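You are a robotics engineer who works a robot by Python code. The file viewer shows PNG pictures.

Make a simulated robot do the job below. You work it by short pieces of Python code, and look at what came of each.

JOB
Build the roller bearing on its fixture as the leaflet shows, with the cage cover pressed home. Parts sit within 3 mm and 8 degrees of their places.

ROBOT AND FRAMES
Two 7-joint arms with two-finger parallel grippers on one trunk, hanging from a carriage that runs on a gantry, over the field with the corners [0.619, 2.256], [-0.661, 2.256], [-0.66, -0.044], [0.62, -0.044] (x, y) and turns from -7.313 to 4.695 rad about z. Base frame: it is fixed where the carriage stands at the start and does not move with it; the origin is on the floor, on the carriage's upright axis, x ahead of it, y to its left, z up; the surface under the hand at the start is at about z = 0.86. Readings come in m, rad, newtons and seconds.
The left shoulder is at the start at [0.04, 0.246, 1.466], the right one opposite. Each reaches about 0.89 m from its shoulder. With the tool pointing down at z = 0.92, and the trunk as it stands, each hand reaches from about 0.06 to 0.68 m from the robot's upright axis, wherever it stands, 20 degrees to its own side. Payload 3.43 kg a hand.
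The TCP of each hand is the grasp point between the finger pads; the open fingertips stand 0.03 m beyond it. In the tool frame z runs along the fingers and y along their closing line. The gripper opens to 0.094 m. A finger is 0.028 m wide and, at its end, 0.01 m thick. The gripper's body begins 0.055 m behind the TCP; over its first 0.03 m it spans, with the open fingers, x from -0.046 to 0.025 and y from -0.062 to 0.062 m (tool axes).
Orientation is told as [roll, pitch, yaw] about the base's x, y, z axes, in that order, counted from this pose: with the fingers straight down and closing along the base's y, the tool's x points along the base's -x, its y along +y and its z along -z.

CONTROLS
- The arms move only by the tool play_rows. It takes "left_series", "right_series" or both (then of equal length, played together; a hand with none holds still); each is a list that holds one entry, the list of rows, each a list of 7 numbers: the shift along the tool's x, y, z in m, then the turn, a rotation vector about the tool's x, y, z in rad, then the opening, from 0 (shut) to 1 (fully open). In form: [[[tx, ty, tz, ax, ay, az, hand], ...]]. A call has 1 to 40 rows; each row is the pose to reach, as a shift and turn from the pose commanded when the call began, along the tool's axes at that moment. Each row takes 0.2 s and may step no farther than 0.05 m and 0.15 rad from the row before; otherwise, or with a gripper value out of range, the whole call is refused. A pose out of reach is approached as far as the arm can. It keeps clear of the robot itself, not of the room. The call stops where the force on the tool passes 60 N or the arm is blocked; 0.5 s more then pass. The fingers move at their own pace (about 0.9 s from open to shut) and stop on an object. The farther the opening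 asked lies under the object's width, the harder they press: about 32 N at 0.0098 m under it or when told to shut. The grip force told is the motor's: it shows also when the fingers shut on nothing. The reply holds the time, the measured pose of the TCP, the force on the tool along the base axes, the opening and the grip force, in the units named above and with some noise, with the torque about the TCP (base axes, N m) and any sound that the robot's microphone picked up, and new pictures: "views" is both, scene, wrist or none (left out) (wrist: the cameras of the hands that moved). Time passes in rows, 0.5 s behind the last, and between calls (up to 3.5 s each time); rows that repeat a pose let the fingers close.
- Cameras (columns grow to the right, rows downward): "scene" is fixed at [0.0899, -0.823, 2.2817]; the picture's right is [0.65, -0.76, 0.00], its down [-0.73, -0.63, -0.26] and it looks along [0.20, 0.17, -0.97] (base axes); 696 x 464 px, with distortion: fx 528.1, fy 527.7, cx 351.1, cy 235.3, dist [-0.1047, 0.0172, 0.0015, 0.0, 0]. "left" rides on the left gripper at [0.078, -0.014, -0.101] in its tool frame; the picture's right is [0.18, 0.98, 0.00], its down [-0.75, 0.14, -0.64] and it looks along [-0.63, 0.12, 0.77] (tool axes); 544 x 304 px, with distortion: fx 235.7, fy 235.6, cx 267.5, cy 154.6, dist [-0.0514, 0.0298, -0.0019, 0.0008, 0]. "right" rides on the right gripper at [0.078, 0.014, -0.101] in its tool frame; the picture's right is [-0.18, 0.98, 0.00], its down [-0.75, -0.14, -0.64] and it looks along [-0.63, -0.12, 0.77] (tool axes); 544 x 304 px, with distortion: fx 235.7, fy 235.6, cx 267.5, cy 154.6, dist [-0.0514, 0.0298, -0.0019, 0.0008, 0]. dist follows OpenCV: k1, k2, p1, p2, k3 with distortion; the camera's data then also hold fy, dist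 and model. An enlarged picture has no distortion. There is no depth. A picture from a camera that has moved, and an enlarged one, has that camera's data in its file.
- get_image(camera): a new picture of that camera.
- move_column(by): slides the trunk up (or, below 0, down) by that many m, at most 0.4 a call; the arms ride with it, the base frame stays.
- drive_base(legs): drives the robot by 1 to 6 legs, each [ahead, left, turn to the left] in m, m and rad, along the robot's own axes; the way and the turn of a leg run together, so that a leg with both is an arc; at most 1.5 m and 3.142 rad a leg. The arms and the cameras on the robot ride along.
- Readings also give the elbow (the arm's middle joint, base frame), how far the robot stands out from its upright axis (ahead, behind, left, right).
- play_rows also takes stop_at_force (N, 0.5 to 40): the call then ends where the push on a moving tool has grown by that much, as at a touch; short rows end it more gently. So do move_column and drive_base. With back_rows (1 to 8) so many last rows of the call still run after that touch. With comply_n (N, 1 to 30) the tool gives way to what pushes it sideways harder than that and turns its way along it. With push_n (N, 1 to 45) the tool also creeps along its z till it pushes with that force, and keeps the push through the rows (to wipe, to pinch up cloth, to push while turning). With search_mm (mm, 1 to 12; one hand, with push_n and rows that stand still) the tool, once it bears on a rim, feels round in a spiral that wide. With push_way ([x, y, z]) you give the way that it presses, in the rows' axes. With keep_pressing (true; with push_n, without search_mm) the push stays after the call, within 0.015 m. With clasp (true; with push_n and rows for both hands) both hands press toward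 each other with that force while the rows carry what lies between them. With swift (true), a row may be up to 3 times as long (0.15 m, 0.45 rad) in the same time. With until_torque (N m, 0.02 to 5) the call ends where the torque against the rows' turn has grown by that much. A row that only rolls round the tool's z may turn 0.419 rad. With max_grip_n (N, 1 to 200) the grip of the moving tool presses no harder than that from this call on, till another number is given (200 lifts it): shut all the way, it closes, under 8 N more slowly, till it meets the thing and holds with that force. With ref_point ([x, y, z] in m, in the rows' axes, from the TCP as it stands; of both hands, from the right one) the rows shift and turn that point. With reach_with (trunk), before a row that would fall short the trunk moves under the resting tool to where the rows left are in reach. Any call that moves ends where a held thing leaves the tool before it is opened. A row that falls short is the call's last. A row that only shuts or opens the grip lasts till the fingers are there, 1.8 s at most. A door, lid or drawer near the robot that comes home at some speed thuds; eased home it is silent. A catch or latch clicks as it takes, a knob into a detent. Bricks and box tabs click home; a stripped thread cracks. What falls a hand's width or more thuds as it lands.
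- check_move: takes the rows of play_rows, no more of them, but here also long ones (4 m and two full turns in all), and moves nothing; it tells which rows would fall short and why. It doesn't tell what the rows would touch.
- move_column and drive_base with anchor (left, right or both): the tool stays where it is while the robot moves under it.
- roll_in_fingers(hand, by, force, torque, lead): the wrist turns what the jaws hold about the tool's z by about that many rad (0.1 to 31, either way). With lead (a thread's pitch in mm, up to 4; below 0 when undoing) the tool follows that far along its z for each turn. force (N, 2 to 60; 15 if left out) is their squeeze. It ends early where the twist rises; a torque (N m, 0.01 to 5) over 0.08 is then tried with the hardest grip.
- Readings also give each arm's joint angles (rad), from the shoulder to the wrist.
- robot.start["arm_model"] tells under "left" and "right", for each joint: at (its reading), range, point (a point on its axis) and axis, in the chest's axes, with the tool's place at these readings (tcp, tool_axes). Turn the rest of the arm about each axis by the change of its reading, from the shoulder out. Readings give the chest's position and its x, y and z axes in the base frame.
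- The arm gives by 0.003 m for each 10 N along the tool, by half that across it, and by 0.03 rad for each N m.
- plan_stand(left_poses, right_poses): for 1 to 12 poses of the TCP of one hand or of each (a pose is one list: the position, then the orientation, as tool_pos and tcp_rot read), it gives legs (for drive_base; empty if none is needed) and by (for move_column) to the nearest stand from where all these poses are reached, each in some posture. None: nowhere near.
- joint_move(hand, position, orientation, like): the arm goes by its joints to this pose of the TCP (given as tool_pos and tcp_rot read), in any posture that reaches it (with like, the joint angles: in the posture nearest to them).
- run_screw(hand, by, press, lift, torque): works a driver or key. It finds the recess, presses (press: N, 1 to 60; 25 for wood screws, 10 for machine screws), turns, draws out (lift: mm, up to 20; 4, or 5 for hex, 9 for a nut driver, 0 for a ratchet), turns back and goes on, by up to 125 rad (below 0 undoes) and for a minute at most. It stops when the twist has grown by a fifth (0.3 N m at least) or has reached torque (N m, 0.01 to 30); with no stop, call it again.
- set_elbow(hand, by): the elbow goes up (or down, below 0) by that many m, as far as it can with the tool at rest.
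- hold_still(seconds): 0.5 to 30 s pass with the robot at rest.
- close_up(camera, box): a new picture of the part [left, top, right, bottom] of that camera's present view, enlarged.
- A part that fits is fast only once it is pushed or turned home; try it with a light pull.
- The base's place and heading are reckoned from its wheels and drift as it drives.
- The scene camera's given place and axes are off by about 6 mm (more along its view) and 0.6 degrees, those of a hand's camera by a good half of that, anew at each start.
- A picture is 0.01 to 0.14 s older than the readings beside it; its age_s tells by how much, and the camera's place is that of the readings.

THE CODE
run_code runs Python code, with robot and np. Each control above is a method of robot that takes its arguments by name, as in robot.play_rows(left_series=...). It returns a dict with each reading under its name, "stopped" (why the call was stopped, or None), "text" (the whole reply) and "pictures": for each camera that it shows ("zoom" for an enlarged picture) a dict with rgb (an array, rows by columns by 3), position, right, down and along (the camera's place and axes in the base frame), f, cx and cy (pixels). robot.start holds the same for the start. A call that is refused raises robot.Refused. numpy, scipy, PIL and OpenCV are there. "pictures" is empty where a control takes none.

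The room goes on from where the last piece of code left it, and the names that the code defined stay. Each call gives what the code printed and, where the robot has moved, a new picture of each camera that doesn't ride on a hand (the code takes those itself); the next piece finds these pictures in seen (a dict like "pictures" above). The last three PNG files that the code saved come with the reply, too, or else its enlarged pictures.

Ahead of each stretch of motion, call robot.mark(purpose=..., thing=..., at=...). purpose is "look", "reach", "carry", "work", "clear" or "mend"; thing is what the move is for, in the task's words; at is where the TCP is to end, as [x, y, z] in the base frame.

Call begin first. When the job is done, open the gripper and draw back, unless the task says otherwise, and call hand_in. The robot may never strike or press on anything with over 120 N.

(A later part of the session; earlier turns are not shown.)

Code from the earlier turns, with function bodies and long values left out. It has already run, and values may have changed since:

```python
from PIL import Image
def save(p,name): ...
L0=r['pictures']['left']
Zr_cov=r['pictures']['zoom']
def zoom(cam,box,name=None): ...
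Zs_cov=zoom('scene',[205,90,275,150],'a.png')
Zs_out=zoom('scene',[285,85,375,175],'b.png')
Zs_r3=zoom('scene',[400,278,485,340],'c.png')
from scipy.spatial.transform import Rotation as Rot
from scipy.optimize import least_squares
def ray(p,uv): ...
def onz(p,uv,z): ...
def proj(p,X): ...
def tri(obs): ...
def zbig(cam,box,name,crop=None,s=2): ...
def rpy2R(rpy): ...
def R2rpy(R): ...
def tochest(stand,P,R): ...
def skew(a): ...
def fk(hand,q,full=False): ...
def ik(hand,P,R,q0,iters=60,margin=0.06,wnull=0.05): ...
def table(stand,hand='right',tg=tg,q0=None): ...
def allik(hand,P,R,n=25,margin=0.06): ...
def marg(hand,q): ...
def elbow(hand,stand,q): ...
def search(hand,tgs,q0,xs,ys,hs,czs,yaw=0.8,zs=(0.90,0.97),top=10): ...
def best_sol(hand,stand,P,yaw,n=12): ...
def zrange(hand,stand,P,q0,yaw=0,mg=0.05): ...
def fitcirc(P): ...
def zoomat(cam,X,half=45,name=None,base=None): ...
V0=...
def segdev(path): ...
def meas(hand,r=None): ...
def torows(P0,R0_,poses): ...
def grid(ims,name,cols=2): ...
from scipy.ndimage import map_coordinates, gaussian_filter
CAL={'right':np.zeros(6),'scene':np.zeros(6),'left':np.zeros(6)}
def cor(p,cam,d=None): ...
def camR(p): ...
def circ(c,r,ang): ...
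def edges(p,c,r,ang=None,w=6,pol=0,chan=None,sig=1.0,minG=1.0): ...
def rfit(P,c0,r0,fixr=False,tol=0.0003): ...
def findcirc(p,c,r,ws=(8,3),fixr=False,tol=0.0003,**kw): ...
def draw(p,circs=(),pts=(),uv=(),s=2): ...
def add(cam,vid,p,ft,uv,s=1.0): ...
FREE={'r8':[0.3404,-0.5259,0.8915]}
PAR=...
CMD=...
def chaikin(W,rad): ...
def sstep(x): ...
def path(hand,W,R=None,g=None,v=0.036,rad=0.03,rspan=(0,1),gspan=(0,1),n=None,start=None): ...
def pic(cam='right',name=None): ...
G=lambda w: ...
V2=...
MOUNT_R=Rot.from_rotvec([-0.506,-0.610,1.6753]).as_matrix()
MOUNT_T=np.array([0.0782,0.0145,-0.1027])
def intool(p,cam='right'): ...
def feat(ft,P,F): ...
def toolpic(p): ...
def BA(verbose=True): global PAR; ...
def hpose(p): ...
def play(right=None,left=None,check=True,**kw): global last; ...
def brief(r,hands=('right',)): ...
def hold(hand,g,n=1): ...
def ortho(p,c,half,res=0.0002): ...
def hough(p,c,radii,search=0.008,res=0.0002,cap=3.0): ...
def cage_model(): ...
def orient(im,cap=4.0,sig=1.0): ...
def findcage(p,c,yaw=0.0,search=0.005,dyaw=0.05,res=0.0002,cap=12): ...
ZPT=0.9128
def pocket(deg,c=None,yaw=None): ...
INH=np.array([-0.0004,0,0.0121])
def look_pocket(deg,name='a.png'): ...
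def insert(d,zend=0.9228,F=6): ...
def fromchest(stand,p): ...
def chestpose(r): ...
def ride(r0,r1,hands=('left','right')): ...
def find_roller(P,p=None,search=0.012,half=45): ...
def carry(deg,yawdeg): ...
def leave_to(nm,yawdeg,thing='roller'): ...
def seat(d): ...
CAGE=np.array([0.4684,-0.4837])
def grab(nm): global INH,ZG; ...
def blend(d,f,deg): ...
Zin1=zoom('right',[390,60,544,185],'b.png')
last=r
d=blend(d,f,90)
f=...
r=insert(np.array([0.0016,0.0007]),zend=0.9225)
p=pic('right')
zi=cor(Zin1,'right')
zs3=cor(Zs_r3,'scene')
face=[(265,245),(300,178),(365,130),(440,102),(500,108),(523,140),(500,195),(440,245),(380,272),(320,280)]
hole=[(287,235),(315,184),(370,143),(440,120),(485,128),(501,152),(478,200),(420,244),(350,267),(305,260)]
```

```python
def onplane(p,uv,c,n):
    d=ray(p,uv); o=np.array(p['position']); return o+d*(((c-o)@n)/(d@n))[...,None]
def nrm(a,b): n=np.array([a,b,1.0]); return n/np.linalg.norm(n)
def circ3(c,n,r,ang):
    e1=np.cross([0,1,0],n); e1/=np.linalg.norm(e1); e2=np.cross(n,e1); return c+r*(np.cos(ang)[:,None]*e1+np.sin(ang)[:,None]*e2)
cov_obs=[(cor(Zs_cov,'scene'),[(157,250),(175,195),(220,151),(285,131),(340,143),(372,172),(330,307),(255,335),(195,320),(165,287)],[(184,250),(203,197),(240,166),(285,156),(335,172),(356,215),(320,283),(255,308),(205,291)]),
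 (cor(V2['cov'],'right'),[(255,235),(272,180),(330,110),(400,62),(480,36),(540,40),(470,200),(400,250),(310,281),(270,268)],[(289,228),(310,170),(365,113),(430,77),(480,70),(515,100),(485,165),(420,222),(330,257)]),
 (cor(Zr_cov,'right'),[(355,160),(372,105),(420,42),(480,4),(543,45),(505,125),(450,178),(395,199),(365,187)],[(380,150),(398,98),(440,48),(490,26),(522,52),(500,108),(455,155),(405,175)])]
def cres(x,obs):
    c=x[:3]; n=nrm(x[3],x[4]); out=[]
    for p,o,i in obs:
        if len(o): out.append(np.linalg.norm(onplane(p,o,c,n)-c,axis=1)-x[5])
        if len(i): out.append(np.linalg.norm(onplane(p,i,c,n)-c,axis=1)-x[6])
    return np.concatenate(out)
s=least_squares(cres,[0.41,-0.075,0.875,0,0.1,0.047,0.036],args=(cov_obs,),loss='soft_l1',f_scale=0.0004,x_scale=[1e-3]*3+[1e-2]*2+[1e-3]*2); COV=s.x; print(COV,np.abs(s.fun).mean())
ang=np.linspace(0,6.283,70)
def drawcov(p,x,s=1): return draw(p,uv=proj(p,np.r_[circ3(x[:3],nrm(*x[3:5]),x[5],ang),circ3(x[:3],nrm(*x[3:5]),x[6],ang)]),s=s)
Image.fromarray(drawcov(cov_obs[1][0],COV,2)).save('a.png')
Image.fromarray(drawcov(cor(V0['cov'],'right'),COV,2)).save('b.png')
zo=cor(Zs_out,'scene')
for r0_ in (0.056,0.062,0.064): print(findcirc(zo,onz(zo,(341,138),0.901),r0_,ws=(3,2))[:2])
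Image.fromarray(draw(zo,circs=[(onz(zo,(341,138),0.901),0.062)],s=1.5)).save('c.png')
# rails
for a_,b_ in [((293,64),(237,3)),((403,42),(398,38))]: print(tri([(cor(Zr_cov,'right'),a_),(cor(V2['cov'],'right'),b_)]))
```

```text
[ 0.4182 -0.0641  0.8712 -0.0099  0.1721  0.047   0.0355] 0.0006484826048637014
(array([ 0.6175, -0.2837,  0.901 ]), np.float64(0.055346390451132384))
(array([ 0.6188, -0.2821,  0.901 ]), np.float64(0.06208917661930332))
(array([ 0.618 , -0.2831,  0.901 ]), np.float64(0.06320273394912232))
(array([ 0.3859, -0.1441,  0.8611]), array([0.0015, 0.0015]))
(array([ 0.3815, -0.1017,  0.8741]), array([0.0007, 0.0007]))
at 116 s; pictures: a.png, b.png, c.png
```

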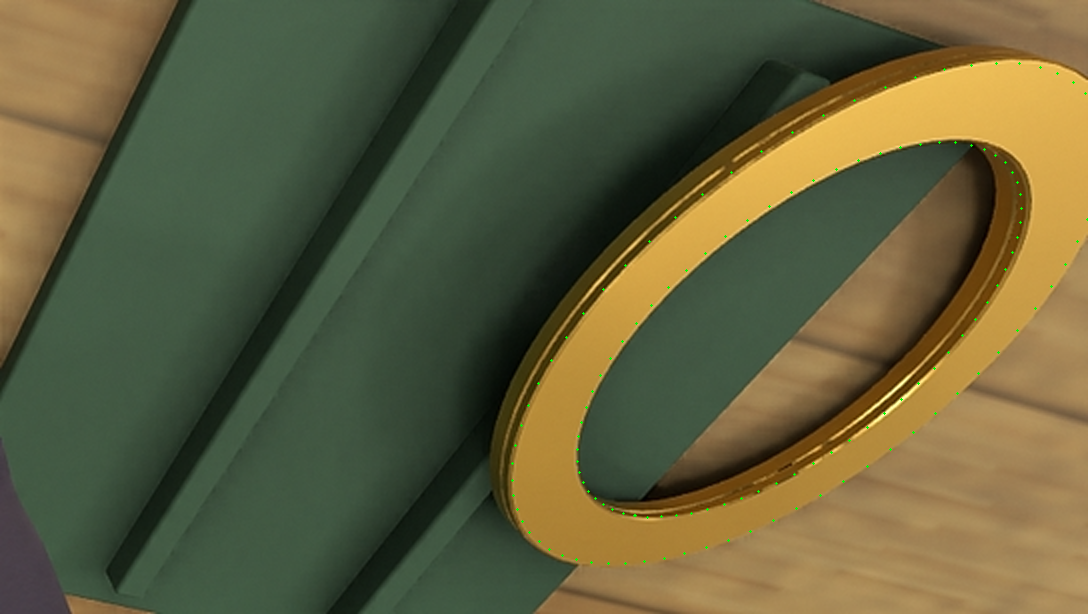

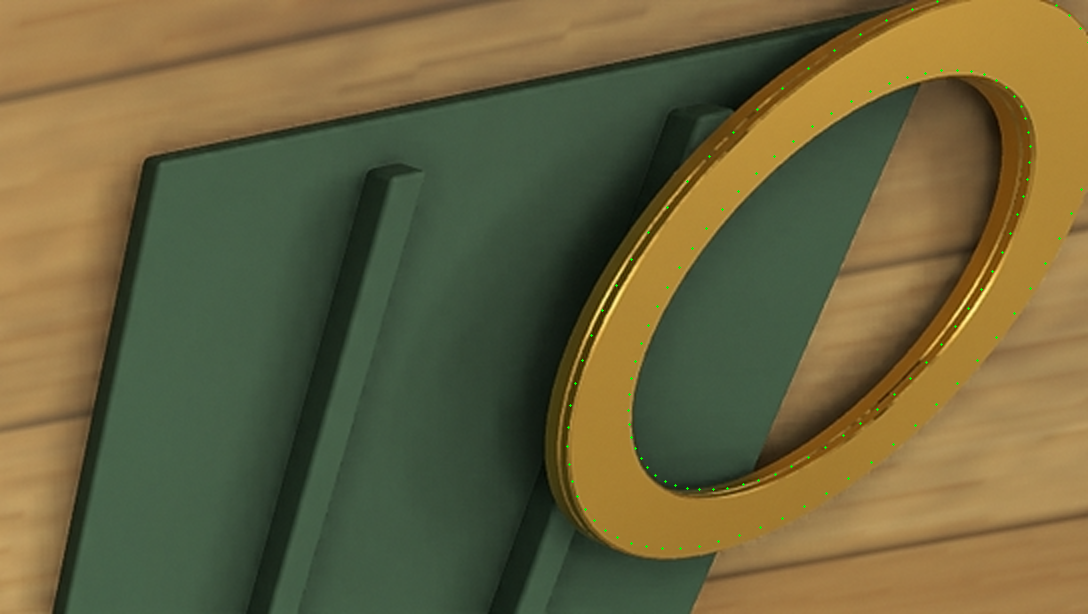

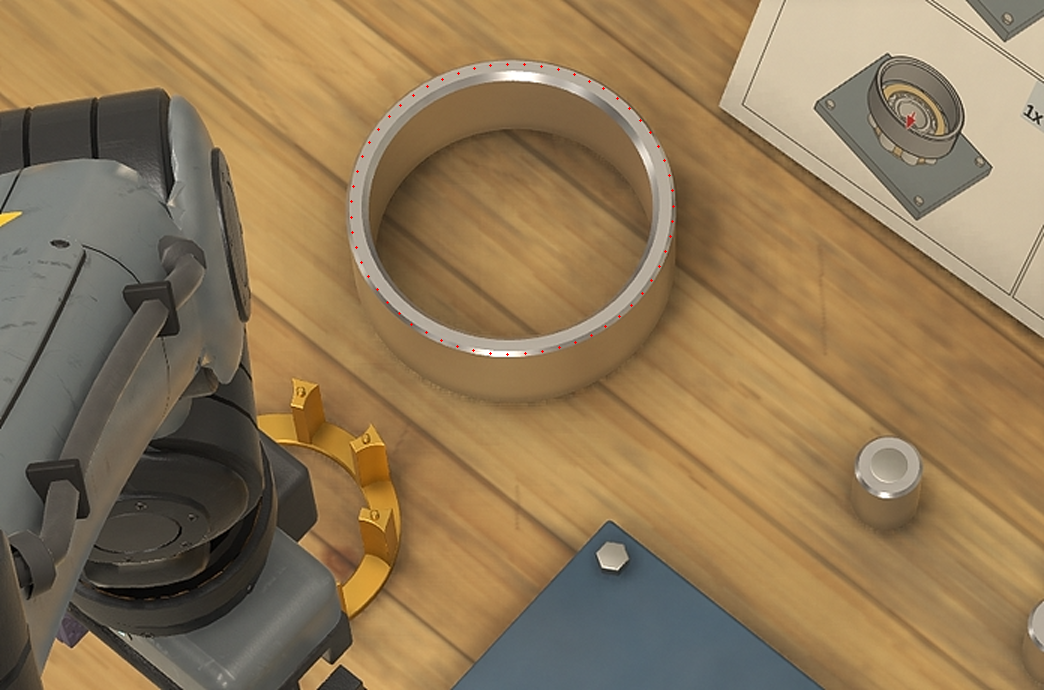

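```python
P=CMD['right'][0]; t=np.array([0.3265,-0.8675])
ps=hold('right',G(0.036),1)
ps+=path('right',[[P[0],P[1],0.975],[*t,0.975],[*t,0.95]],R=rpy2R([0,0,np.radians(20)]),g=G(0.078),start=ps[-1],rad=[0.022,0.025],rspan=(0.07,0.95),gspan=(0.08,0.6))
print(robot.check_move(right_series=[torows(*CMD['right'][:2],ps+[(np.array([*t,0.92]),ps[-1][1],ps[-1][2])])])['text'])
robot.mark(purpose='reach',thing='inner ring',at=[*map(float,t),0.923])
play(right=ps)
p=pic('right','a.png'); zi2=zoomat('right',[*t,0.901],80,base=p); zc=cor(zi2,'right'); Ph,Rh=hpose(p); print(Ph,CMD['right'][0])
for zz in (0.899,0.901,0.903):
    c,s=hough(zc,[*t,zz],[0.0258,0.0212]); a=findcirc(zc,c,0.0258,ws=(3,2)); b=findcirc(zc,c,0.0212,ws=(3,2)); print(zz,c,s,a[:2],len(a[2]),b[:2],len(b[2]))
Image.fromarray(draw(zc,uv=np.r_[a[2],b[2]])).save('b.png')
Zs_c6=zoom('scene',[312,166,382,216],'c.png')
```

```text
every row is in reach
right pos [0.3251, -0.8685, 0.9485] rot [0.004, -0.005, 0.354] F [0.0, 0.1, 0.5] T [-0.02, 0.04, 0.01] w 0.0785 gf 0.0 q [ 0.94  1.58 -1.74  0.96 -0.87  0.44  0.47]
  t 121.4 stopped None chest [0.3655, -0.0423, 1.3829] {}
[ 0.3245 -0.8692  0.9495] [ 0.3265 -0.8675  0.95  ]
0.899 [ 0.3281 -0.8675  0.899 ] 0.4238334894180298 (array([ 0.3291, -0.8683,  0.899 ]), np.float64(0.02682566727797544)) 71 (array([ 0.3281, -0.8677,  0.899 ]), np.float64(0.021103581144734866)) 43
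0.901 [ 0.3285 -0.8691  0.901 ] 0.5187197327613831 (array([ 0.328 , -0.8685,  0.901 ]), np.float64(0.02647827421217076)) 70 (array([ 0.3284, -0.869 ,  0.901 ]), np.float64(0.02132594529487521)) 44
0.903 [ 0.3271 -0.8687  0.903 ] 0.6570209860801697 (array([ 0.3269, -0.8687,  0.903 ]), np.float64(0.02612439228890253)) 71 (array([ 0.3269, -0.8687,  0.903 ]), np.float64(0.021578286437068016)) 72
at 121 s; pictures: scene, a.png, b.png, c.png
```

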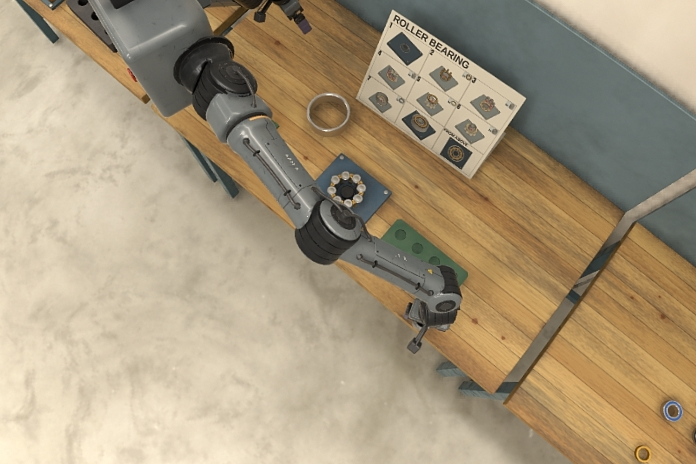

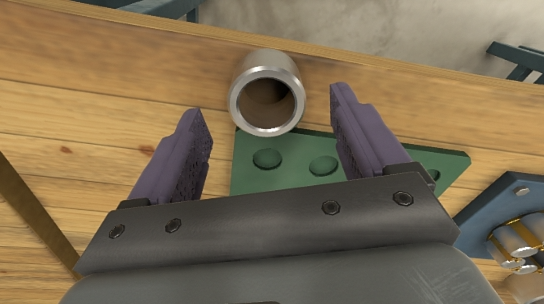

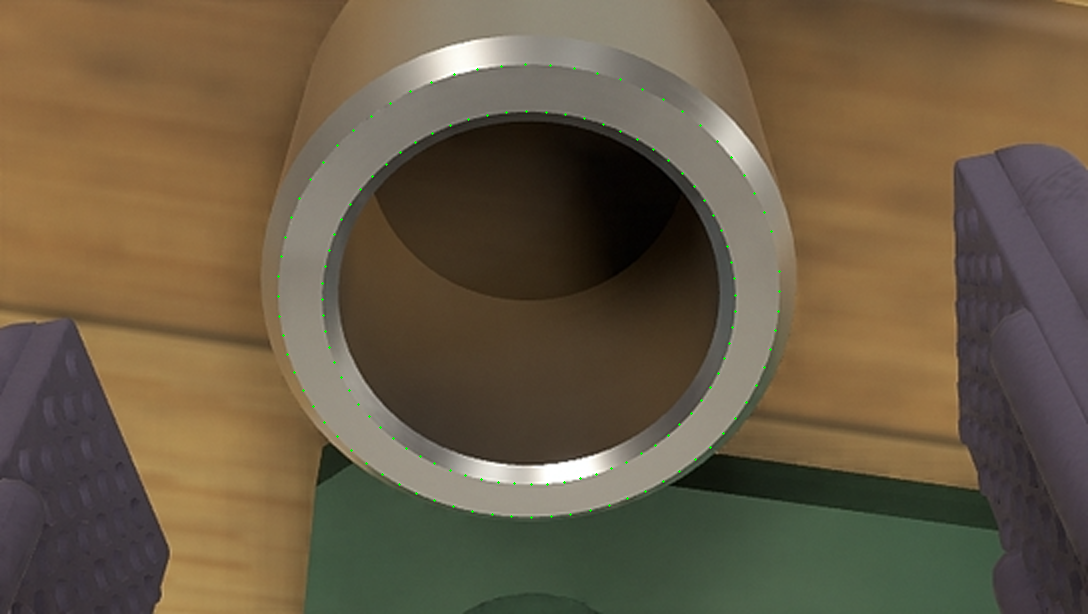

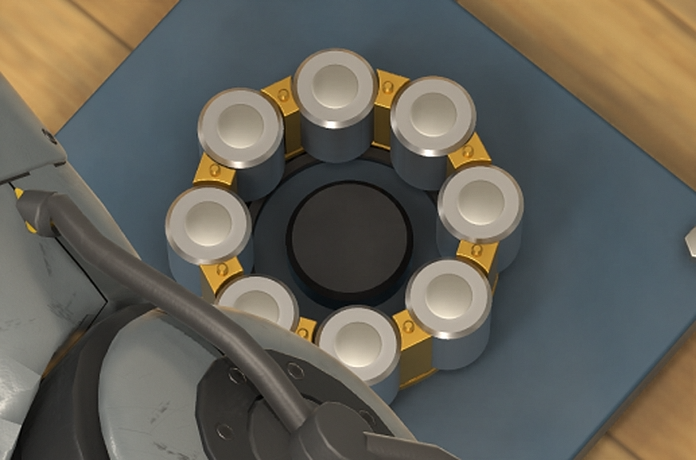

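```python
T=np.array([0.3281,-0.8675])
robot.mark(purpose='reach',thing='inner ring',at=[*map(float,T),0.924])
ps=path('right',[[*T,0.94],[*T,0.9235]],g=G(0.072),v=0.014,rad=0.008); ps+=[(ps[-1][0],ps[-1][1],G(0.042))]*2
r=play(right=ps)
def inner_inhand(name=None):
    z=zoom('right',[187,62,347,162]); zt_=cor(toolpic(z),'right')
    best=max((hough(zt_,[0,0,zz],[0.02608,0.02154],search=0.005)[::-1] for zz in np.arange(0.016,0.030,0.001)),key=lambda a:a[0])
    c,r_,E,n=findcirc(zt_,best[1],0.02154,ws=(3,2))
    def rs(x): return np.linalg.norm(onplane(zt_,E,x[:3],nrm(x[3],x[4]))-x[:3],axis=1)-0.02154
    s=least_squares(rs,[*c,0,0],x_scale=[1e-3]*3+[1e-2]*2,loss='soft_l1',f_scale=0.0001)
    if name: Image.fromarray(draw(zt_,uv=E,s=1.5)).save(name)
    print('inner in hand',round(best[0],2),s.x,len(E)); return s.x
IN0=inner_inhand('a.png')
```

```text
right pos [0.327, -0.8684, 0.9215] rot [0.004, -0.005, 0.354] F [-0.5, 0.0, 0.7] T [-0.09, 0.02, 0.03] w 0.0552 gf 31.9 q [ 0.87  1.52 -1.78  0.9  -0.77  0.48  0.52]
  t 122.8 stopped None chest [0.3655, -0.0423, 1.3829] {}
inner in hand 0.86 [-0.0006  0.      0.019   0.0064 -0.0034] 71
at 123 s; pictures: scene, a.png
```

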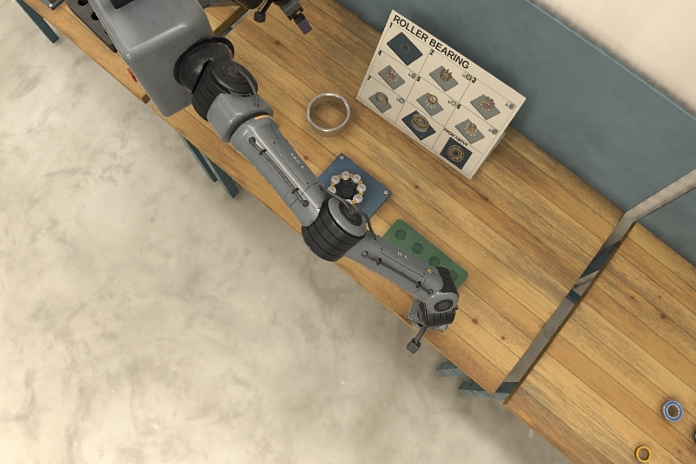

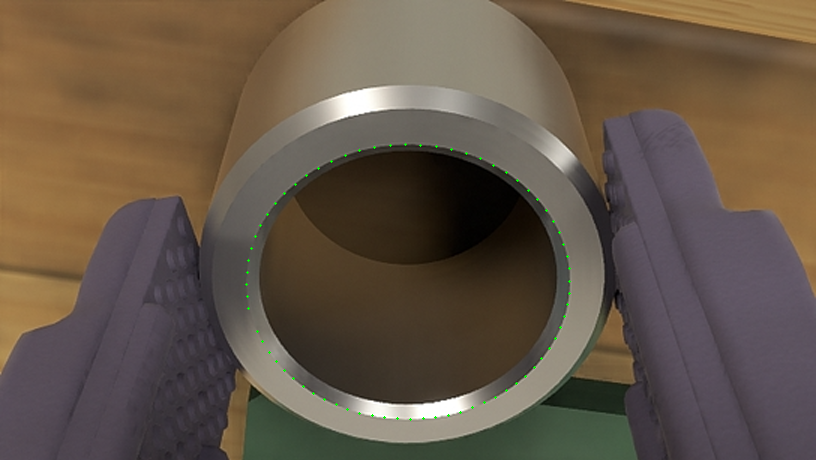

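```python
robot.mark(purpose='carry',thing='inner ring',at=[0.42,-0.70,0.975])
r0=last; r=robot.move_column(by=0.05); last=r; brief(r); ride(r0,r)
IN1=inner_inhand()
if abs(IN1[2]-IN0[2])<0.002:
    play(right=path('right',[[0.42,-0.70,0.975]],v=0.028))
    IN2=inner_inhand('a.png')
print(last['robot x, y, heading'])
qr=np.array(last['right_joint angles']); ql=np.array(last['left_joint angles'])
for st in [(0.19,-0.042,-0.85,1.433),(0.22,-0.042,-0.85,1.433),(0.22,-0.042,-0.75,1.433),(0.25,-0.042,-0.8,1.433)]:
    print(st)
    for nm,h,Pq,rp,q0 in [('wait','right',(0.42,-0.70,0.975),(0,0,0.35),qr),('in','right',(0.468,-0.484,0.95),(0,0,0.35),qr),('outR','right',(0.56,-0.33,0.905),(0,0,0.7),qr),('fixR','right',(0.41,-0.53,0.92),(0,0,0.7),qr),
        ('cov','left',(0.458,-0.06,0.897),(0,-0.17,-1.57),ql),('covH','left',(0.458,-0.06,0.96),(0,-0.17,-1.57),ql),('covP','left',(0.506,-0.468,0.943),(0,0,-1.2),ql),('press','left',(0.468,-0.484,0.945),(0,0,-1.2),ql),('outL','left',(0.677,-0.236,0.905),(0,0,-2.44),ql),('fixL','left',(0.527,-0.437,0.92),(0,0,-2.44),ql)]:
        q,e=ik(h,*tochest(st,Pq,rpy2R(rp)),q0,iters=150); print('  ',nm,q.round(2),round(e*1000,1),elbow(h,st,q).round(2))
```

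```text
right pos [0.325, -0.8674, 0.9704] rot [0.002, -0.005, 0.355] F [-0.3, 0.4, -3.4] T [0.03, 0.0, 0.01] w 0.0552 gf 31.8 q [ 0.98  1.52 -1.9   0.91 -0.76  0.49  0.54]
  t 124.0 stopped None chest [0.3647, -0.0416, 1.4319] {}
inner in hand 0.86 [-0.0005  0.      0.019   0.0067 -0.0034] 70
right pos [0.4181, -0.7006, 0.9746] rot [0.004, -0.005, 0.355] F [-1.2, 0.0, -4.3] T [0.01, 0.0, 0.03] w 0.0552 gf 32.0 q [ 1.02  1.7  -1.76  1.69 -0.83 -0.01  0.91]
  t 126.4 stopped None chest [0.3648, -0.0417, 1.4319] {}
inner in hand 0.89 [-0.0006  0.      0.019   0.0065 -0.004 ] 69
[0.3663, -0.0412, -0.287]
(0.19, -0.042, -0.85, 1.433)
   wait [ 1.36  0.12 -2.22  0.42 -1.05  0.49  0.87] 0.1 [ 0.23 -0.49  1.34]
   in [ 1.21  0.24 -1.67  1.15 -1.25 -0.25  1.26] 0.2 [ 0.2  -0.5   1.31]
   outR [ 1.11 -0.24 -1.77  0.74 -1.18 -0.24  0.99] 0.1 [ 0.3  -0.38  1.28]
   fixR [ 1.17  0.4  -1.7   1.2  -1.17 -0.24  0.79] 0.1 [ 0.15 -0.53  1.3 ]
   cov [-0.81 -0.1  -0.05  2.2  -0.03 -1.27 -0.73] 0.1 [0.23 0.24 1.18]
   covH [-0.83  0.03 -0.21  2.39  0.33 -1.42 -0.9 ] 0.1 [0.25 0.26 1.18]
   covP [ 0.49 -0.29 -0.49  1.01  0.18 -1.57  0.03] 0.1 [ 0.43 -0.11  1.16]
   press [ 0.51 -0.34 -0.54  0.95  0.16 -1.55  0.11] 0.2 [ 0.42 -0.13  1.17]
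   outL [ 0.1  -0.01  0.04  1.54 -0.23 -1.65 -1.4 ] 0.0 [0.44 0.04 1.1 ]
   fixL [ 0.43 -0.2  -0.41  1.08 -0.22 -1.56 -0.91] 0.0 [ 0.45 -0.09  1.15]
(0.22, -0.042, -0.85, 1.433)
   wait [ 1.29  0.3  -1.7   0.54 -1.23  0.04  0.63] 0.2 [ 0.22 -0.52  1.34]
   in [ 1.19  0.34 -1.67  1.29 -1.25 -0.28  1.29] 0.0 [ 0.2  -0.52  1.31]
   outR [ 1.1  -0.11 -1.75  0.96 -1.2  -0.31  1.08] 0.1 [ 0.31 -0.41  1.28]
   fixR [ 1.15  0.49 -1.69  1.32 -1.16 -0.27  0.81] 0.0 [ 0.15 -0.54  1.3 ]
   cov [-0.83  0.14 -0.25  2.22  0.05 -1.23 -0.51] 0.1 [0.31 0.29 1.18]
   covH [-0.83  0.27 -0.38  2.4   0.32 -1.38 -0.6 ] 0.2 [0.34 0.31 1.19]
   covP [ 0.46 -0.3  -0.54  1.04  0.18 -1.58  0.08] 0.1 [ 0.45 -0.11  1.16]
   press [ 0.49 -0.34 -0.56  0.97 -0.09 -1.56  0.38] 0.2 [ 0.45 -0.12  1.17]
   outL [ 0.05 -0.02 -0.02  1.61 -0.22 -1.66 -1.36] 0.0 [0.46 0.05 1.1 ]
   fixL [ 0.4  -0.22 -0.47  1.12 -0.21 -1.57 -0.87] 0.1 [ 0.47 -0.08  1.14]
(0.22, -0.042, -0.75, 1.433)
   wait [ 1.27  0.54 -1.65  0.82 -1.23 -0.03  0.75] 0.1 [ 0.19 -0.56  1.34]
   in [ 1.18  0.48 -1.66  1.41 -1.25 -0.3   1.36] 0.1 [ 0.21 -0.54  1.31]
   outR [ 1.11  0.02 -1.74  1.1  -1.2  -0.33  1.18] 0.0 [ 0.32 -0.44  1.28]
   fixR [ 1.13  0.64 -1.69  1.43 -1.14 -0.29  0.87] 0.1 [ 0.15 -0.56  1.31]
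   cov [-0.76  0.15 -0.31  2.19  0.08 -1.28 -0.58] 0.2 [0.29 0.28 1.17]
   covH [-0.74  0.28 -0.43  2.37  0.28 -1.43 -0.6 ] 0.1 [0.33 0.31 1.17]
   covP [ 0.66 -0.34 -0.54  0.75 -0.74 -1.44  0.91] 0.2 [ 0.49 -0.13  1.2 ]
   press [ 0.76 -0.34 -0.74  0.66 -1.04 -1.24  1.34] 19.1 [ 0.5  -0.14  1.22]
   outL [ 0.12 -0.03 -0.11  1.52 -0.26 -1.64 -1.31] 0.2 [0.46 0.05 1.1 ]
   fixL [ 0.47 -0.29 -0.53  0.98 -0.24 -1.52 -0.86] 0.0 [ 0.46 -0.08  1.16]
(0.25, -0.042, -0.8, 1.433)
   wait [ 1.27  0.55 -1.64  0.87 -1.23 -0.05  0.74] 0.1 [ 0.19 -0.56  1.34]
   in [ 1.17  0.5  -1.66  1.47 -1.25 -0.32  1.35] 0.1 [ 0.2  -0.54  1.31]
   outR [ 1.09  0.05 -1.74  1.2  -1.21 -0.37  1.19] 0.2 [ 0.32 -0.45  1.27]
   fixR [ 1.13  0.65 -1.69  1.47 -1.14 -0.31  0.85] 0.1 [ 0.15 -0.55  1.31]
   cov [-0.73  0.38 -0.51  2.21  0.17 -1.23 -0.32] 0.1 [0.4  0.32 1.18]
   covH [-0.67  0.54 -0.64  2.4   0.28 -1.39 -0.24] 0.1 [0.45 0.33 1.18]
   covP [ 0.47 -0.34 -0.58  0.99 -0.12 -1.57  0.38] 0.2 [ 0.48 -0.11  1.17]
   press [ 0.78 -0.34 -0.8   0.66 -1.14 -1.19  1.52] 13.4 [ 0.52 -0.16  1.23]
   outL [ 0.03 -0.02 -0.13  1.62 -0.23 -1.66 -1.29] 0.1 [0.47 0.06 1.1 ]
   fixL [ 0.4  -0.26 -0.55  1.08 -0.22 -1.56 -0.82] 0.1 [ 0.49 -0.08  1.15]
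at 126 s; pictures: scene, a.png
```

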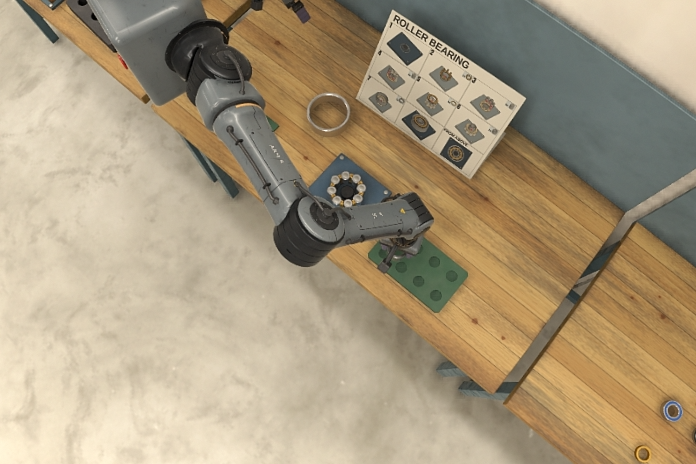

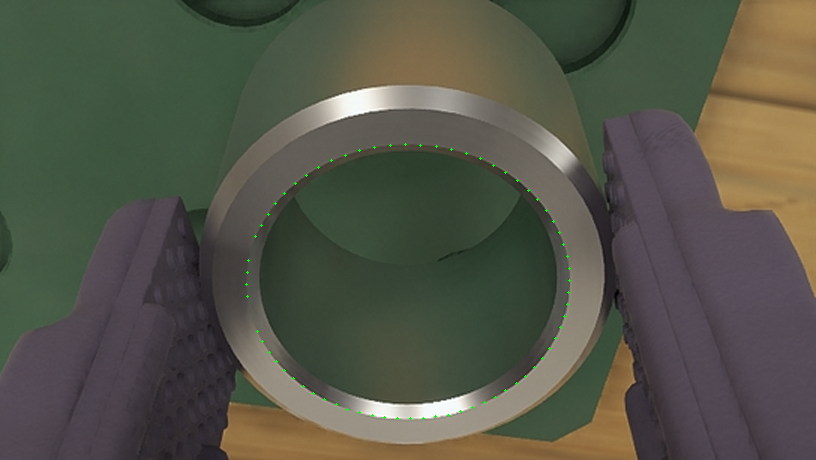

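```python
h0=-0.287+0.005; v=Rot.from_euler('z',-h0).apply([0.235-0.3663,0.0,0])
robot.mark(purpose='reach',thing='cage cover',at=[0.458,-0.066,0.897])
r0=last; r=robot.drive_base(legs=[[float(v[0]),float(v[1]),0.0],[0.0,0.0,-0.60]],anchor='right'); last=r; brief(r,('right','left')); ride(r0,r,('left',)); print(r['robot x, y, heading'])
print(CMD['left'][0],R2rpy(CMD['left'][1]))
IN2=inner_inhand()
L1=pic('left','a.png'); L1_rd=last
Zs_cov2=zoom('scene',[205,95,280,152],'b.png')
```

```text
right pos [0.416, -0.7013, 0.974] rot [0.002, -0.007, 0.348] F [0.1, -0.3, -3.8] T [-0.02, 0.02, 0.01] w 0.0552 gf 32.0 q [ 1.31  0.31 -1.76  0.59 -1.21  0.09  0.66]
left pos [0.5662, -0.2598, 1.0451] rot [-0.001, -0.293, -0.885] F [-0.7, -1.0, -0.3] T [0.01, 0.01, -0.03] w 0.094 gf 0.1 q [ 0.    0.33 -0.66  2.2   0.35 -1.78  0.38]
  t 134.6 stopped None chest [0.2338, -0.0416, 1.4322] {}
[0.2324, -0.0418, -0.882]
[ 0.5686 -0.2587  1.0429] [-0.     -0.3    -0.8828]
inner in hand 0.89 [-0.0006  0.      0.0191  0.0064 -0.0041] 71
at 135 s; pictures: scene, a.png, b.png
```

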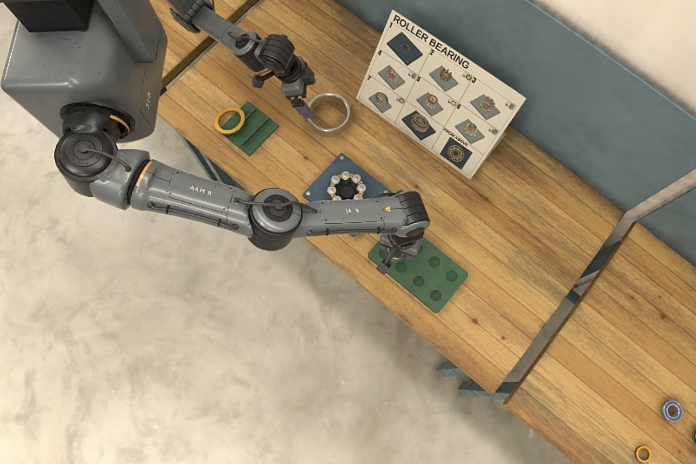

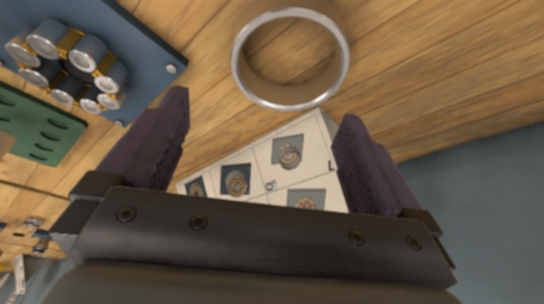

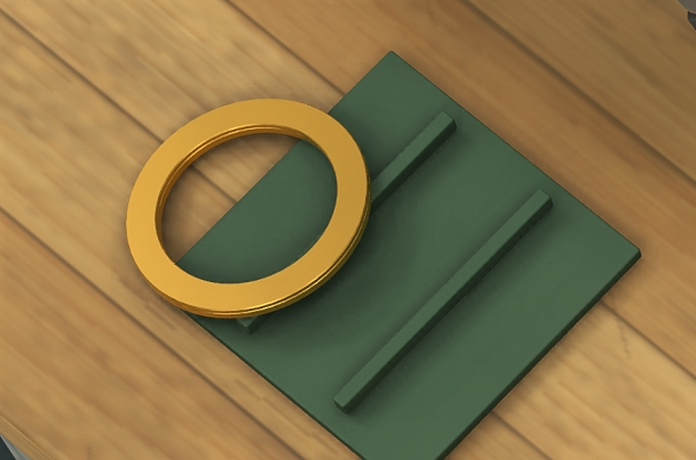

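```python
LF=[zoom('left',[135,75,215,150]),zoom('left',[310,105,390,180])]
LV1=dict(b2=zoomat('left',feat(('b',2),PAR,FREE),40,base=L1),cage=zoom('left',[0,15,150,120]),out=zoom('left',[215,0,365,118]))
grid(LF+[LV1['b2'],LV1['out']],'a.png')
Image.fromarray(draw(LV1['cage'],pts=[[*(np.array([0.468,-0.484])+0.0415*np.array([np.cos(a),np.sin(a)])),0.9157] for a in np.radians(22.2+45*np.arange(8))])).save('b.png')
for p,rd in ((L0,robot.start),(L1,L1_rd)):
    P,R=meas('left',rd); print(R.T@(p['position']-P),Rot.from_matrix(R.T@camR(p)).as_rotvec())
Zs_cov3=zoom('scene',[210,103,252,138]); Image.fromarray(drawcov(cor(Zs_cov3,'scene'),COV,1.5)).save('c.png')
```

```text
[ 0.0784 -0.0142 -0.1024] [-0.5795 -0.4838  1.325 ]
[ 0.0782 -0.015  -0.1002] [-0.581  -0.4831  1.3252]
at 135 s; pictures: a.png, b.png, c.png
```

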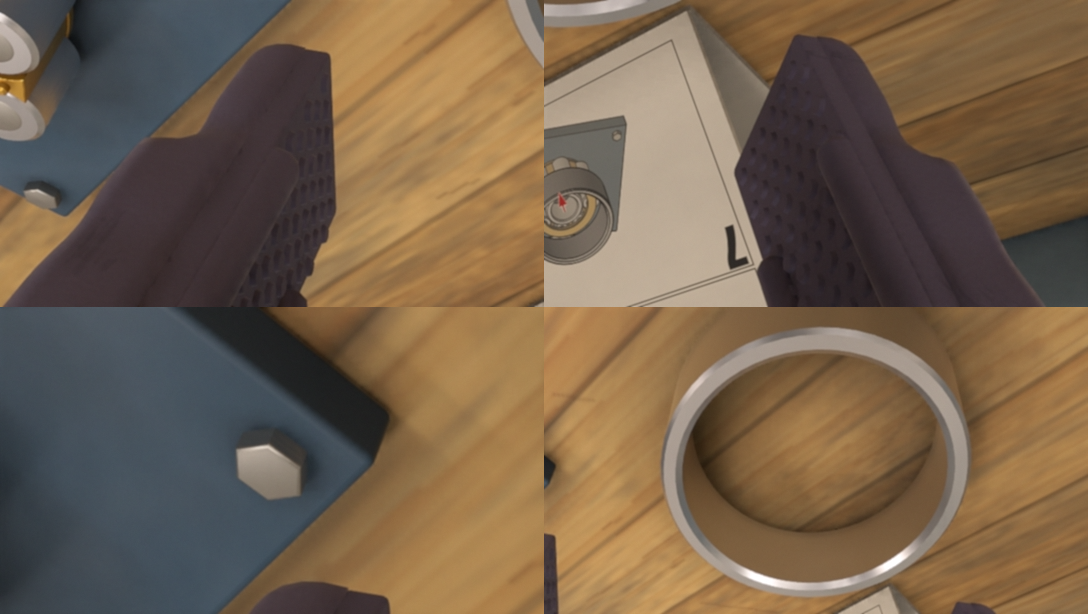

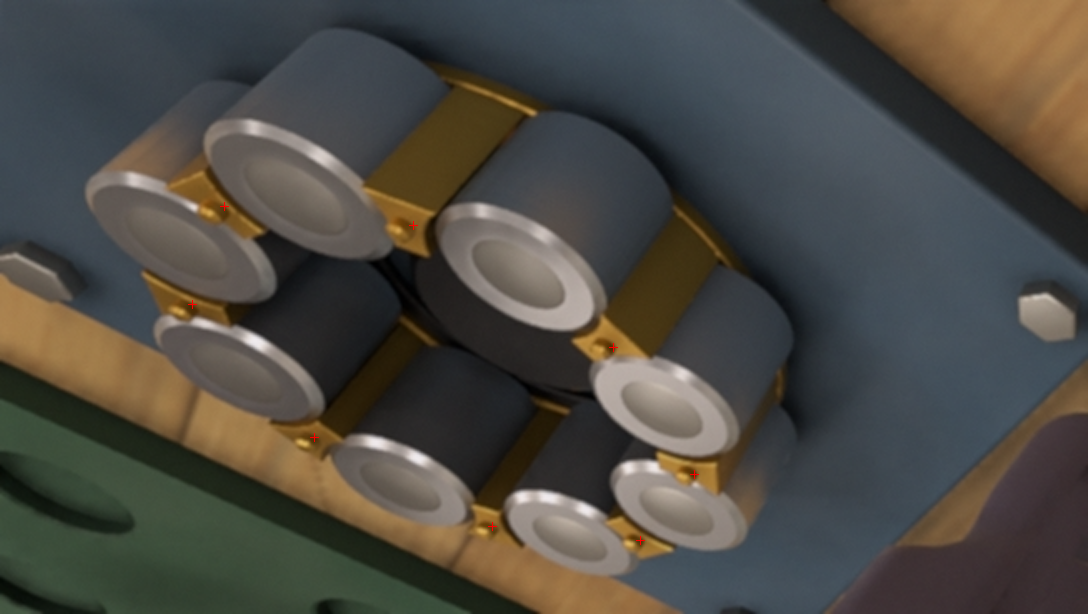

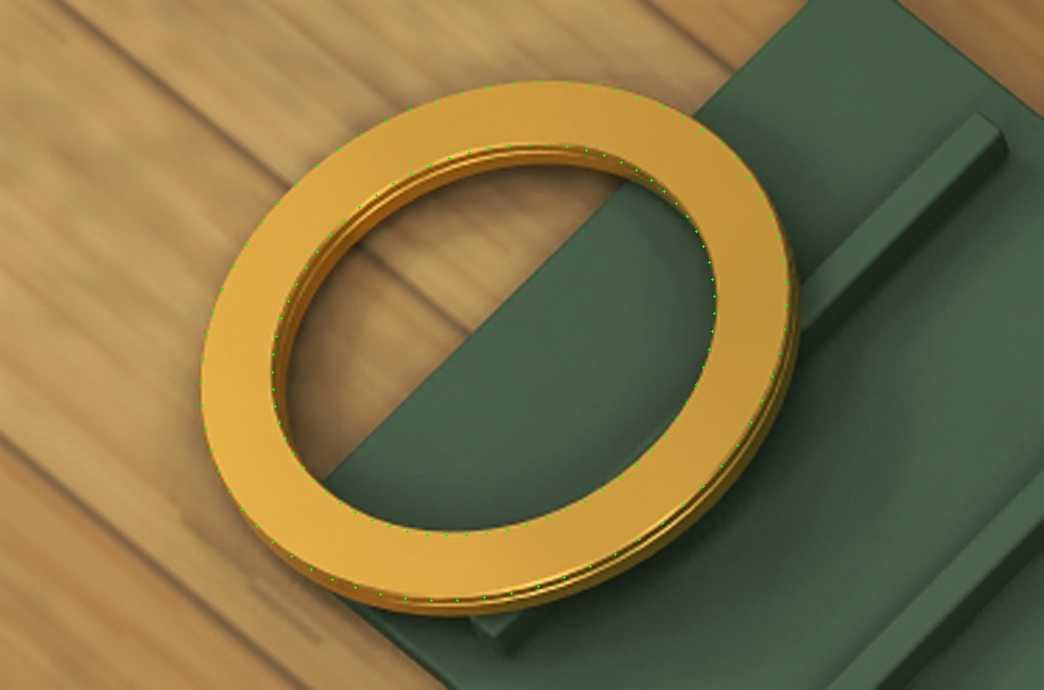

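```python
def covgrip(x,deg,h):
    n=nrm(x[3],x[4]); c=np.array(x[:3]); pt=circ3(c,n,0.0413,np.radians([deg]))[0]; y=(pt-c)/0.0413; z=-n
    return pt+n*(0.03+h),np.c_[np.cross(y,z),y,z]
Pc,Rc=covgrip(COV,-10,0.030); print(Pc,R2rpy(Rc)); n=nrm(*COV[3:5])
ps=path('left',[Pc+n*0.03,Pc],R=Rc,g=G(0.032),rad=0.05,rspan=(0,0.95),gspan=(0,0.8))
print(robot.check_move(left_series=[torows(*CMD['left'][:2],ps+[(Pc-n*0.04,Rc,0.3)])])['text'])
robot.mark(purpose='reach',thing='cage cover',at=[*map(float,Pc-n*0.036)])
play(left=ps)
L2=pic('left','a.png'); L2_rd=last
LV2=dict(cov=zoomat('left',COV[:3],125,'b.png',L2),ft=zoom('left',[212,80,322,150],'c.png'))
P,R=meas('left'); print(R.T@(L2['position']-P),Rot.from_matrix(R.T@camR(L2)).as_rotvec())
```

```text
[ 0.4583 -0.061   0.9319] [ 0.0397 -0.1661 -1.7495]
every row is in reach
left pos [0.4553, -0.0593, 0.9357] rot [0.029, -0.165, -1.755] F [-0.2, 0.0, -0.2] T [0.0, -0.02, -0.02] w 0.0317 gf 0.1 q [-0.82  0.38 -0.42  2.35  0.17 -1.29 -0.49]
  t 137.3 stopped None chest [0.2337, -0.0416, 1.4322] {}
[ 0.0767 -0.0134 -0.0995] [-0.5825 -0.4787  1.3261]
at 137 s; pictures: scene, a.png, b.png, c.png
```

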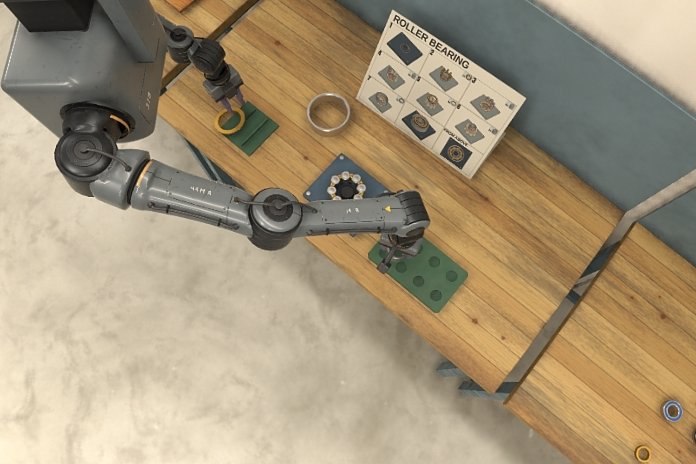

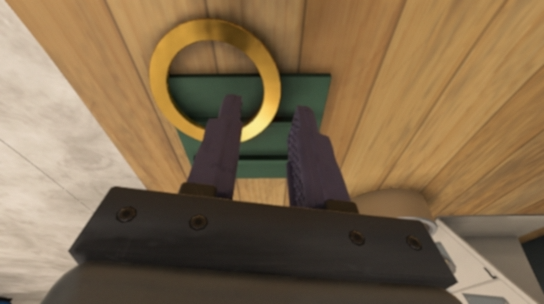

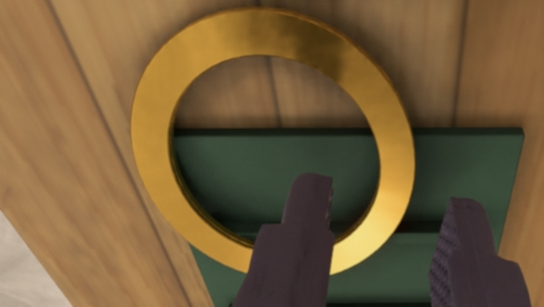

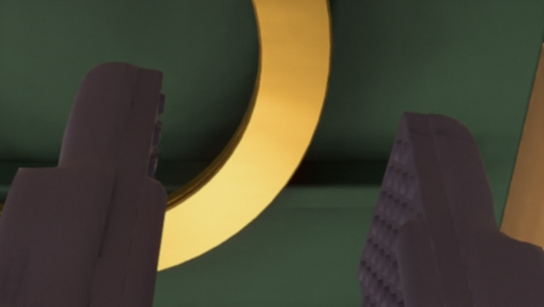

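```python
MNT={'right':(MOUNT_T,MOUNT_R),'left':(np.array([0.0778,-0.0142,-0.1007]),Rot.from_rotvec([-0.581,-0.482,1.3254]).as_matrix())}
def toolpic(p,hand='right'):
    o=dict(p); o.pop('_R',None); o['position']=MNT[hand][0].copy(); o['right'],o['down'],o['along']=MNT[hand][1].T; return o
def hpose(p,hand='right'):
    R=camR(p)@MNT[hand][1].T; return np.array(p['position'])-R@MNT[hand][0],R
def edges3(p,c,n,r,ang,w,pol,chan=(0.8,0.4,-1.0),minG=2.0):
    g=gaussian_filter(p['rgb'].astype(float)@np.array(chan),1.0)
    u=proj(p,circ3(c,n,r,ang)); t=proj(p,circ3(c,n,r,ang+0.01))-u; nn=np.c_[t[:,1],-t[:,0]]; nn/=np.linalg.norm(nn,axis=1)[:,None]
    nn*=np.sign(((proj(p,circ3(c,n,r*1.01,ang))-u)*nn).sum(1))[:,None]
    s=np.arange(-w,w+0.01,0.25); out=[]; H,W=g.shape
    for ui,ni in zip(u,nn):
        pts=ui+s[:,None]*ni
        if pts.min()<1 or pts[:,0].max()>W-2 or pts[:,1].max()>H-2: continue
        v=map_coordinates(g,[pts[:,1],pts[:,0]],order=1); d=pol*gaussian_filter(np.gradient(v,s),2); k=d.argmax()
        if 0<k<len(s)-1 and d[k]>minG: out.append(pts[k])
    return np.array(out).reshape(-1,2)
def sil(p,Eo,Ei,c,n,ro,ri,th):
    o=np.minimum(np.linalg.norm(onplane(p,Eo,c,n)-c,axis=1),np.linalg.norm(onplane(p,Eo,c-n*th,n)-c+n*th,axis=1))-ro
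    i=np.maximum(np.linalg.norm(onplane(p,Ei,c,n)-c,axis=1),np.linalg.norm(onplane(p,Ei,c-n*th,n)-c+n*th,axis=1))-ri
    return np.r_[o,i]
ang=np.linspace(0,2*np.pi,60,endpoint=False); n=nrm(*COV[3:5])
CE=[]
for cam,p in (('scene',Zs_cov3),('right',V2['cov']),('right',V0['cov'])):
    pc=cor(p,cam); CE.append((cam,p,edges3(pc,COV[:3]-n*0.002,n,0.0482,ang,11,-1),edges3(pc,COV[:3]-n*0.002,n,0.0345,ang,11,1)))
pl=LV2['cov']; o=[(131,130),(160,50),(260,7),(370,62),(415,160),(385,245),(200,250),(150,200)]; i=[(172,130),(200,75),(265,55),(340,85),(381,160),(360,222)]
s=least_squares(lambda x:cres(np.r_[x,COV[3:5],0.0473,0.0355],[(pl,o,i)]),COV[:3],x_scale=1e-3); print(s.x)
CE.append(('left',pl,edges3(pl,s.x,n,0.0473,ang,5,-1,minG=1.5),edges3(pl,s.x,n,0.0355,np.radians(np.arange(-40,190,6)),5,1,minG=1.5)))
tipL=[(LF[0],(330,54),1,-1,0.094),(LF[0],(335,212),-1,-1,0.094),(LF[1],(253,36),1,1,0.094),(LF[1],(191,172),-1,1,0.094),(LV2['ft'],(162,71),1,-1,0.0317),(LV2['ft'],(405,113),1,1,0.0317),(LV2['ft'],(360,268),-1,1,0.0317)]
tipL=[(toolpic(p,'left'),uv,sx,sy,g) for p,uv,sx,sy,g in tipL]
pinsW=np.array([[*(np.array([0.468,-0.484])+0.0415*np.array([np.cos(a),np.sin(a)])),0.9153] for a in np.radians(22.2+45*np.arange(8))])
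uvp=np.array([(208,214),(177,313),(302,446),(481,531),(630,546),(684,477),(600,351),(398,232)])/2
pp=proj(LV1['cage'],pinsW); uvp=uvp[[np.linalg.norm(uvp-q,axis=1).argmin() for q in pp]]
def resL(x):
    cal=x[:6]; dr=x[6:9]; v1=x[9:15]; v2=x[15:21]; cv=x[21:29]; vs=x[29:47].reshape(3,6)
    Rz=Rot.from_euler('z',dr[2]).as_matrix(); o=np.array([0.235,-0.04,0]); W2=lambda X:(X-o)@Rz.T+o+[dr[0],dr[1],0]
    out=[(proj(cor(p,'left',cal),feat(('tip',(sx,sy,g)),PAR,FREE))-uv)/(3 if sx>0 else 8) for p,uv,sx,sy,g in tipL]
    out.append(((proj(cor(LV1['cage'],'left',cal+v1),W2(pinsW))-uvp)/1.5).ravel())
    out.append((proj(cor(LV1['b2'],'left',cal+v1),W2(feat(('b',2),PAR,FREE)))-(268,165))/2)
    c=cv[:3]; n=nrm(cv[3],cv[4])
    for k,(cam,p,Eo,Ei) in enumerate(CE):
        if cam=='left': out.append(sil(cor(p,cam,cal+v2),Eo,Ei,W2(c),Rz@n,*cv[5:8])/0.0004)
        else: out.append(sil(cor(p,cam,CAL[cam]+vs[k]),Eo,Ei,c,n,*cv[5:8])/0.0005)
    sv=np.array([.0007]*3+[.002]*3)
    return np.r_[np.concatenate(out),cal/[.002,.002,.003,.005,.005,.005],dr/[.002,.002,.004],v1/sv,v2/sv,vs[0]/[.001,.001,.001,.0005,.0005,.0005],vs[1]/sv,vs[2]/sv]
x0=np.r_[np.zeros(21),COV,0.005,np.zeros(18)]
s=least_squares(resL,x0,x_scale=1e-3,loss='cauchy',f_scale=2.0); x=s.x; sd=np.sqrt(np.diag(np.linalg.pinv(s.jac.T@s.jac)))
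print('cal',x[:6],sd[:6]);print('drift',x[6:9]);print('v1',x[9:15],'v2',x[15:21]);print('cover',x[21:29],sd[21:29]); print(s.fun[:32].round(1))
CAL['left']=x[:6]; DR=x[6:9]; CV=x[21:29]; xL=x
grid([draw(p,uv=np.r_[Eo,Ei],s=0.78 if cam=='scene' else 1) for cam,p,Eo,Ei in CE],'a.png')
# cover in the tool frame
pt=cor(toolpic(pl,'left'),'left'); Ph,Rh=hpose(pl,'left'); ct=Rh.T@(CV[:3]-Ph)
st=least_squares(lambda y:sil(pt,CE[3][2],CE[3][3],y[:3],-nrm(y[3],y[4]),*CV[5:8]),[*ct,0,0],x_scale=[1e-3]*3+[1e-2]*2,loss='cauchy',f_scale=0.0004); print('in tool',st.x,ct,Rh.T@nrm(*CV[3:5]))
```

```text
[ 0.4191 -0.0665  0.8755]
cal [ 0.0005 -0.0022  0.0005 -0.0049  0.      0.0012] [0.0005 0.0006 0.0006 0.004  0.0034 0.0028]
drift [ 0.0009  0.0002 -0.0018]
v1 [ 0.0001 -0.0005  0.0005  0.0008  0.0012  0.0007] v2 [-0.0003  0.0001 -0.0001 -0.0015 -0.0014 -0.0009]
cover [ 0.418  -0.0661  0.8746 -0.0032  0.1897  0.0469  0.0358  0.0056] [0.0006 0.0007 0.0008 0.002  0.0021 0.0001 0.0001 0.0001]
[-0.4 -0.6 -0.1  0.3  0.1  0.2 -0.2  0.5  0.1  0.2  0.5 -0.  -0.1  0.3  0.2  1.1  0.7  0.9  0.4  0.3  0.2 -0.3  0.2 -0.7 -0.1 -1.   0.2  0.4 -0.
  0.1 -1.6 -0.9]
in tool [-0.002  -0.0372  0.0601 -0.0102  0.0126] [-0.0025 -0.0385  0.0601] [ 0.0203 -0.0053 -0.9998]
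at 137 s; pictures: a.png
```

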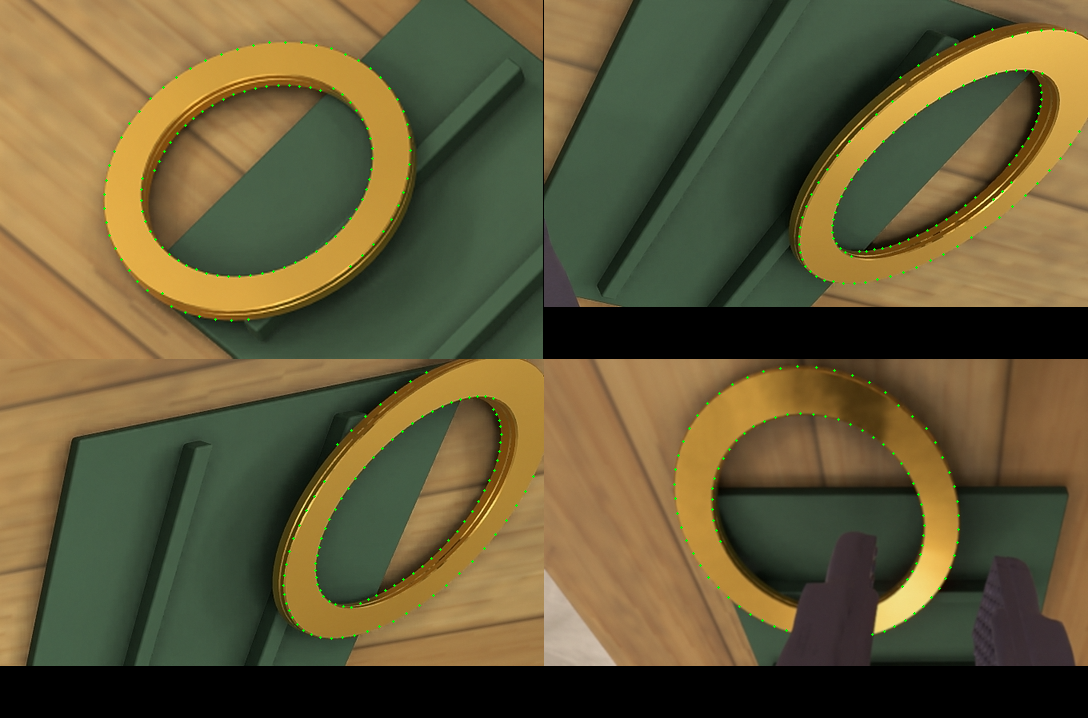

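```python
def cover_inhand(c0,name=None,ws=(9,4),nn=(0,0)):
    z=zoom('left',[100,20,340,185]); pt=cor(toolpic(z,'left'),'left'); y=np.array([*c0,*nn])
    for w in ws:
        n=-nrm(y[3],y[4]); a=np.linspace(0,2*np.pi,90,endpoint=False)
        def vis(r):
            X=circ3(y[:3],n,r,a); return a[~((X[:,1]>-0.034)&(X[:,0]<0.018))]
        Eo=edges3(pt,y[:3],n,0.047,vis(0.047),w,-1,minG=1.5); Ei=edges3(pt,y[:3],n,0.0352,vis(0.0355),w,1,minG=1.5)
        st=least_squares(lambda y:np.r_[sil(pt,Eo,Ei,y[:3],-nrm(y[3],y[4]),*CV[5:8])],y,x_scale=[1e-3]*3+[1e-2]*2,loss='cauchy',f_scale=0.0003); y=st.x
    print('cover in tool',y,len(Eo),len(Ei),np.median(np.abs(st.fun)))
    if name: Image.fromarray(draw(pt,uv=np.r_[Eo,Ei],s=2)).save(name)
    return y
P0,R0c,g0=CMD['left']; Rd=Rot.from_rotvec([-0.008,-0.015,0]).as_matrix()
tr=np.array([-0.002,-0.0372,0.0601])-Rd@np.array([0,-0.0413,0.0234]); print(tr)
T=P0+R0c@tr; Rn=R0c@Rd
robot.mark(purpose='reach',thing='cage cover',at=[*map(float,T)])
play(left=path('left',[T-Rn[:,2]*0.02,T],R=Rn,g=G(0.026),v=0.011,rad=0.01,rspan=(0,0.6)))
y=cover_inhand([0,-0.0413,0.0234],'a.png')
zoom('left',[222,75,312,145],'b.png'); zoom('scene',[210,98,255,138],'c.png');
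```

```text
[-0.0016  0.0039  0.0364]
left pos [0.4614, -0.0681, 0.8989] rot [0.04, -0.177, -1.751] F [-1.1, 0.2, -0.3] T [0.01, -0.04, 0.0] w 0.026 gf 0.1 q [-0.8   0.3  -0.37  2.22  0.1  -1.2  -0.5 ]
  t 138.8 stopped None chest [0.2338, -0.0415, 1.4322] {}
cover in tool [ 0.0003 -0.0414  0.0226 -0.0019  0.0017] 47 62 0.00014354793645520586
at 139 s; pictures: scene, a.png, b.png, c.png
```

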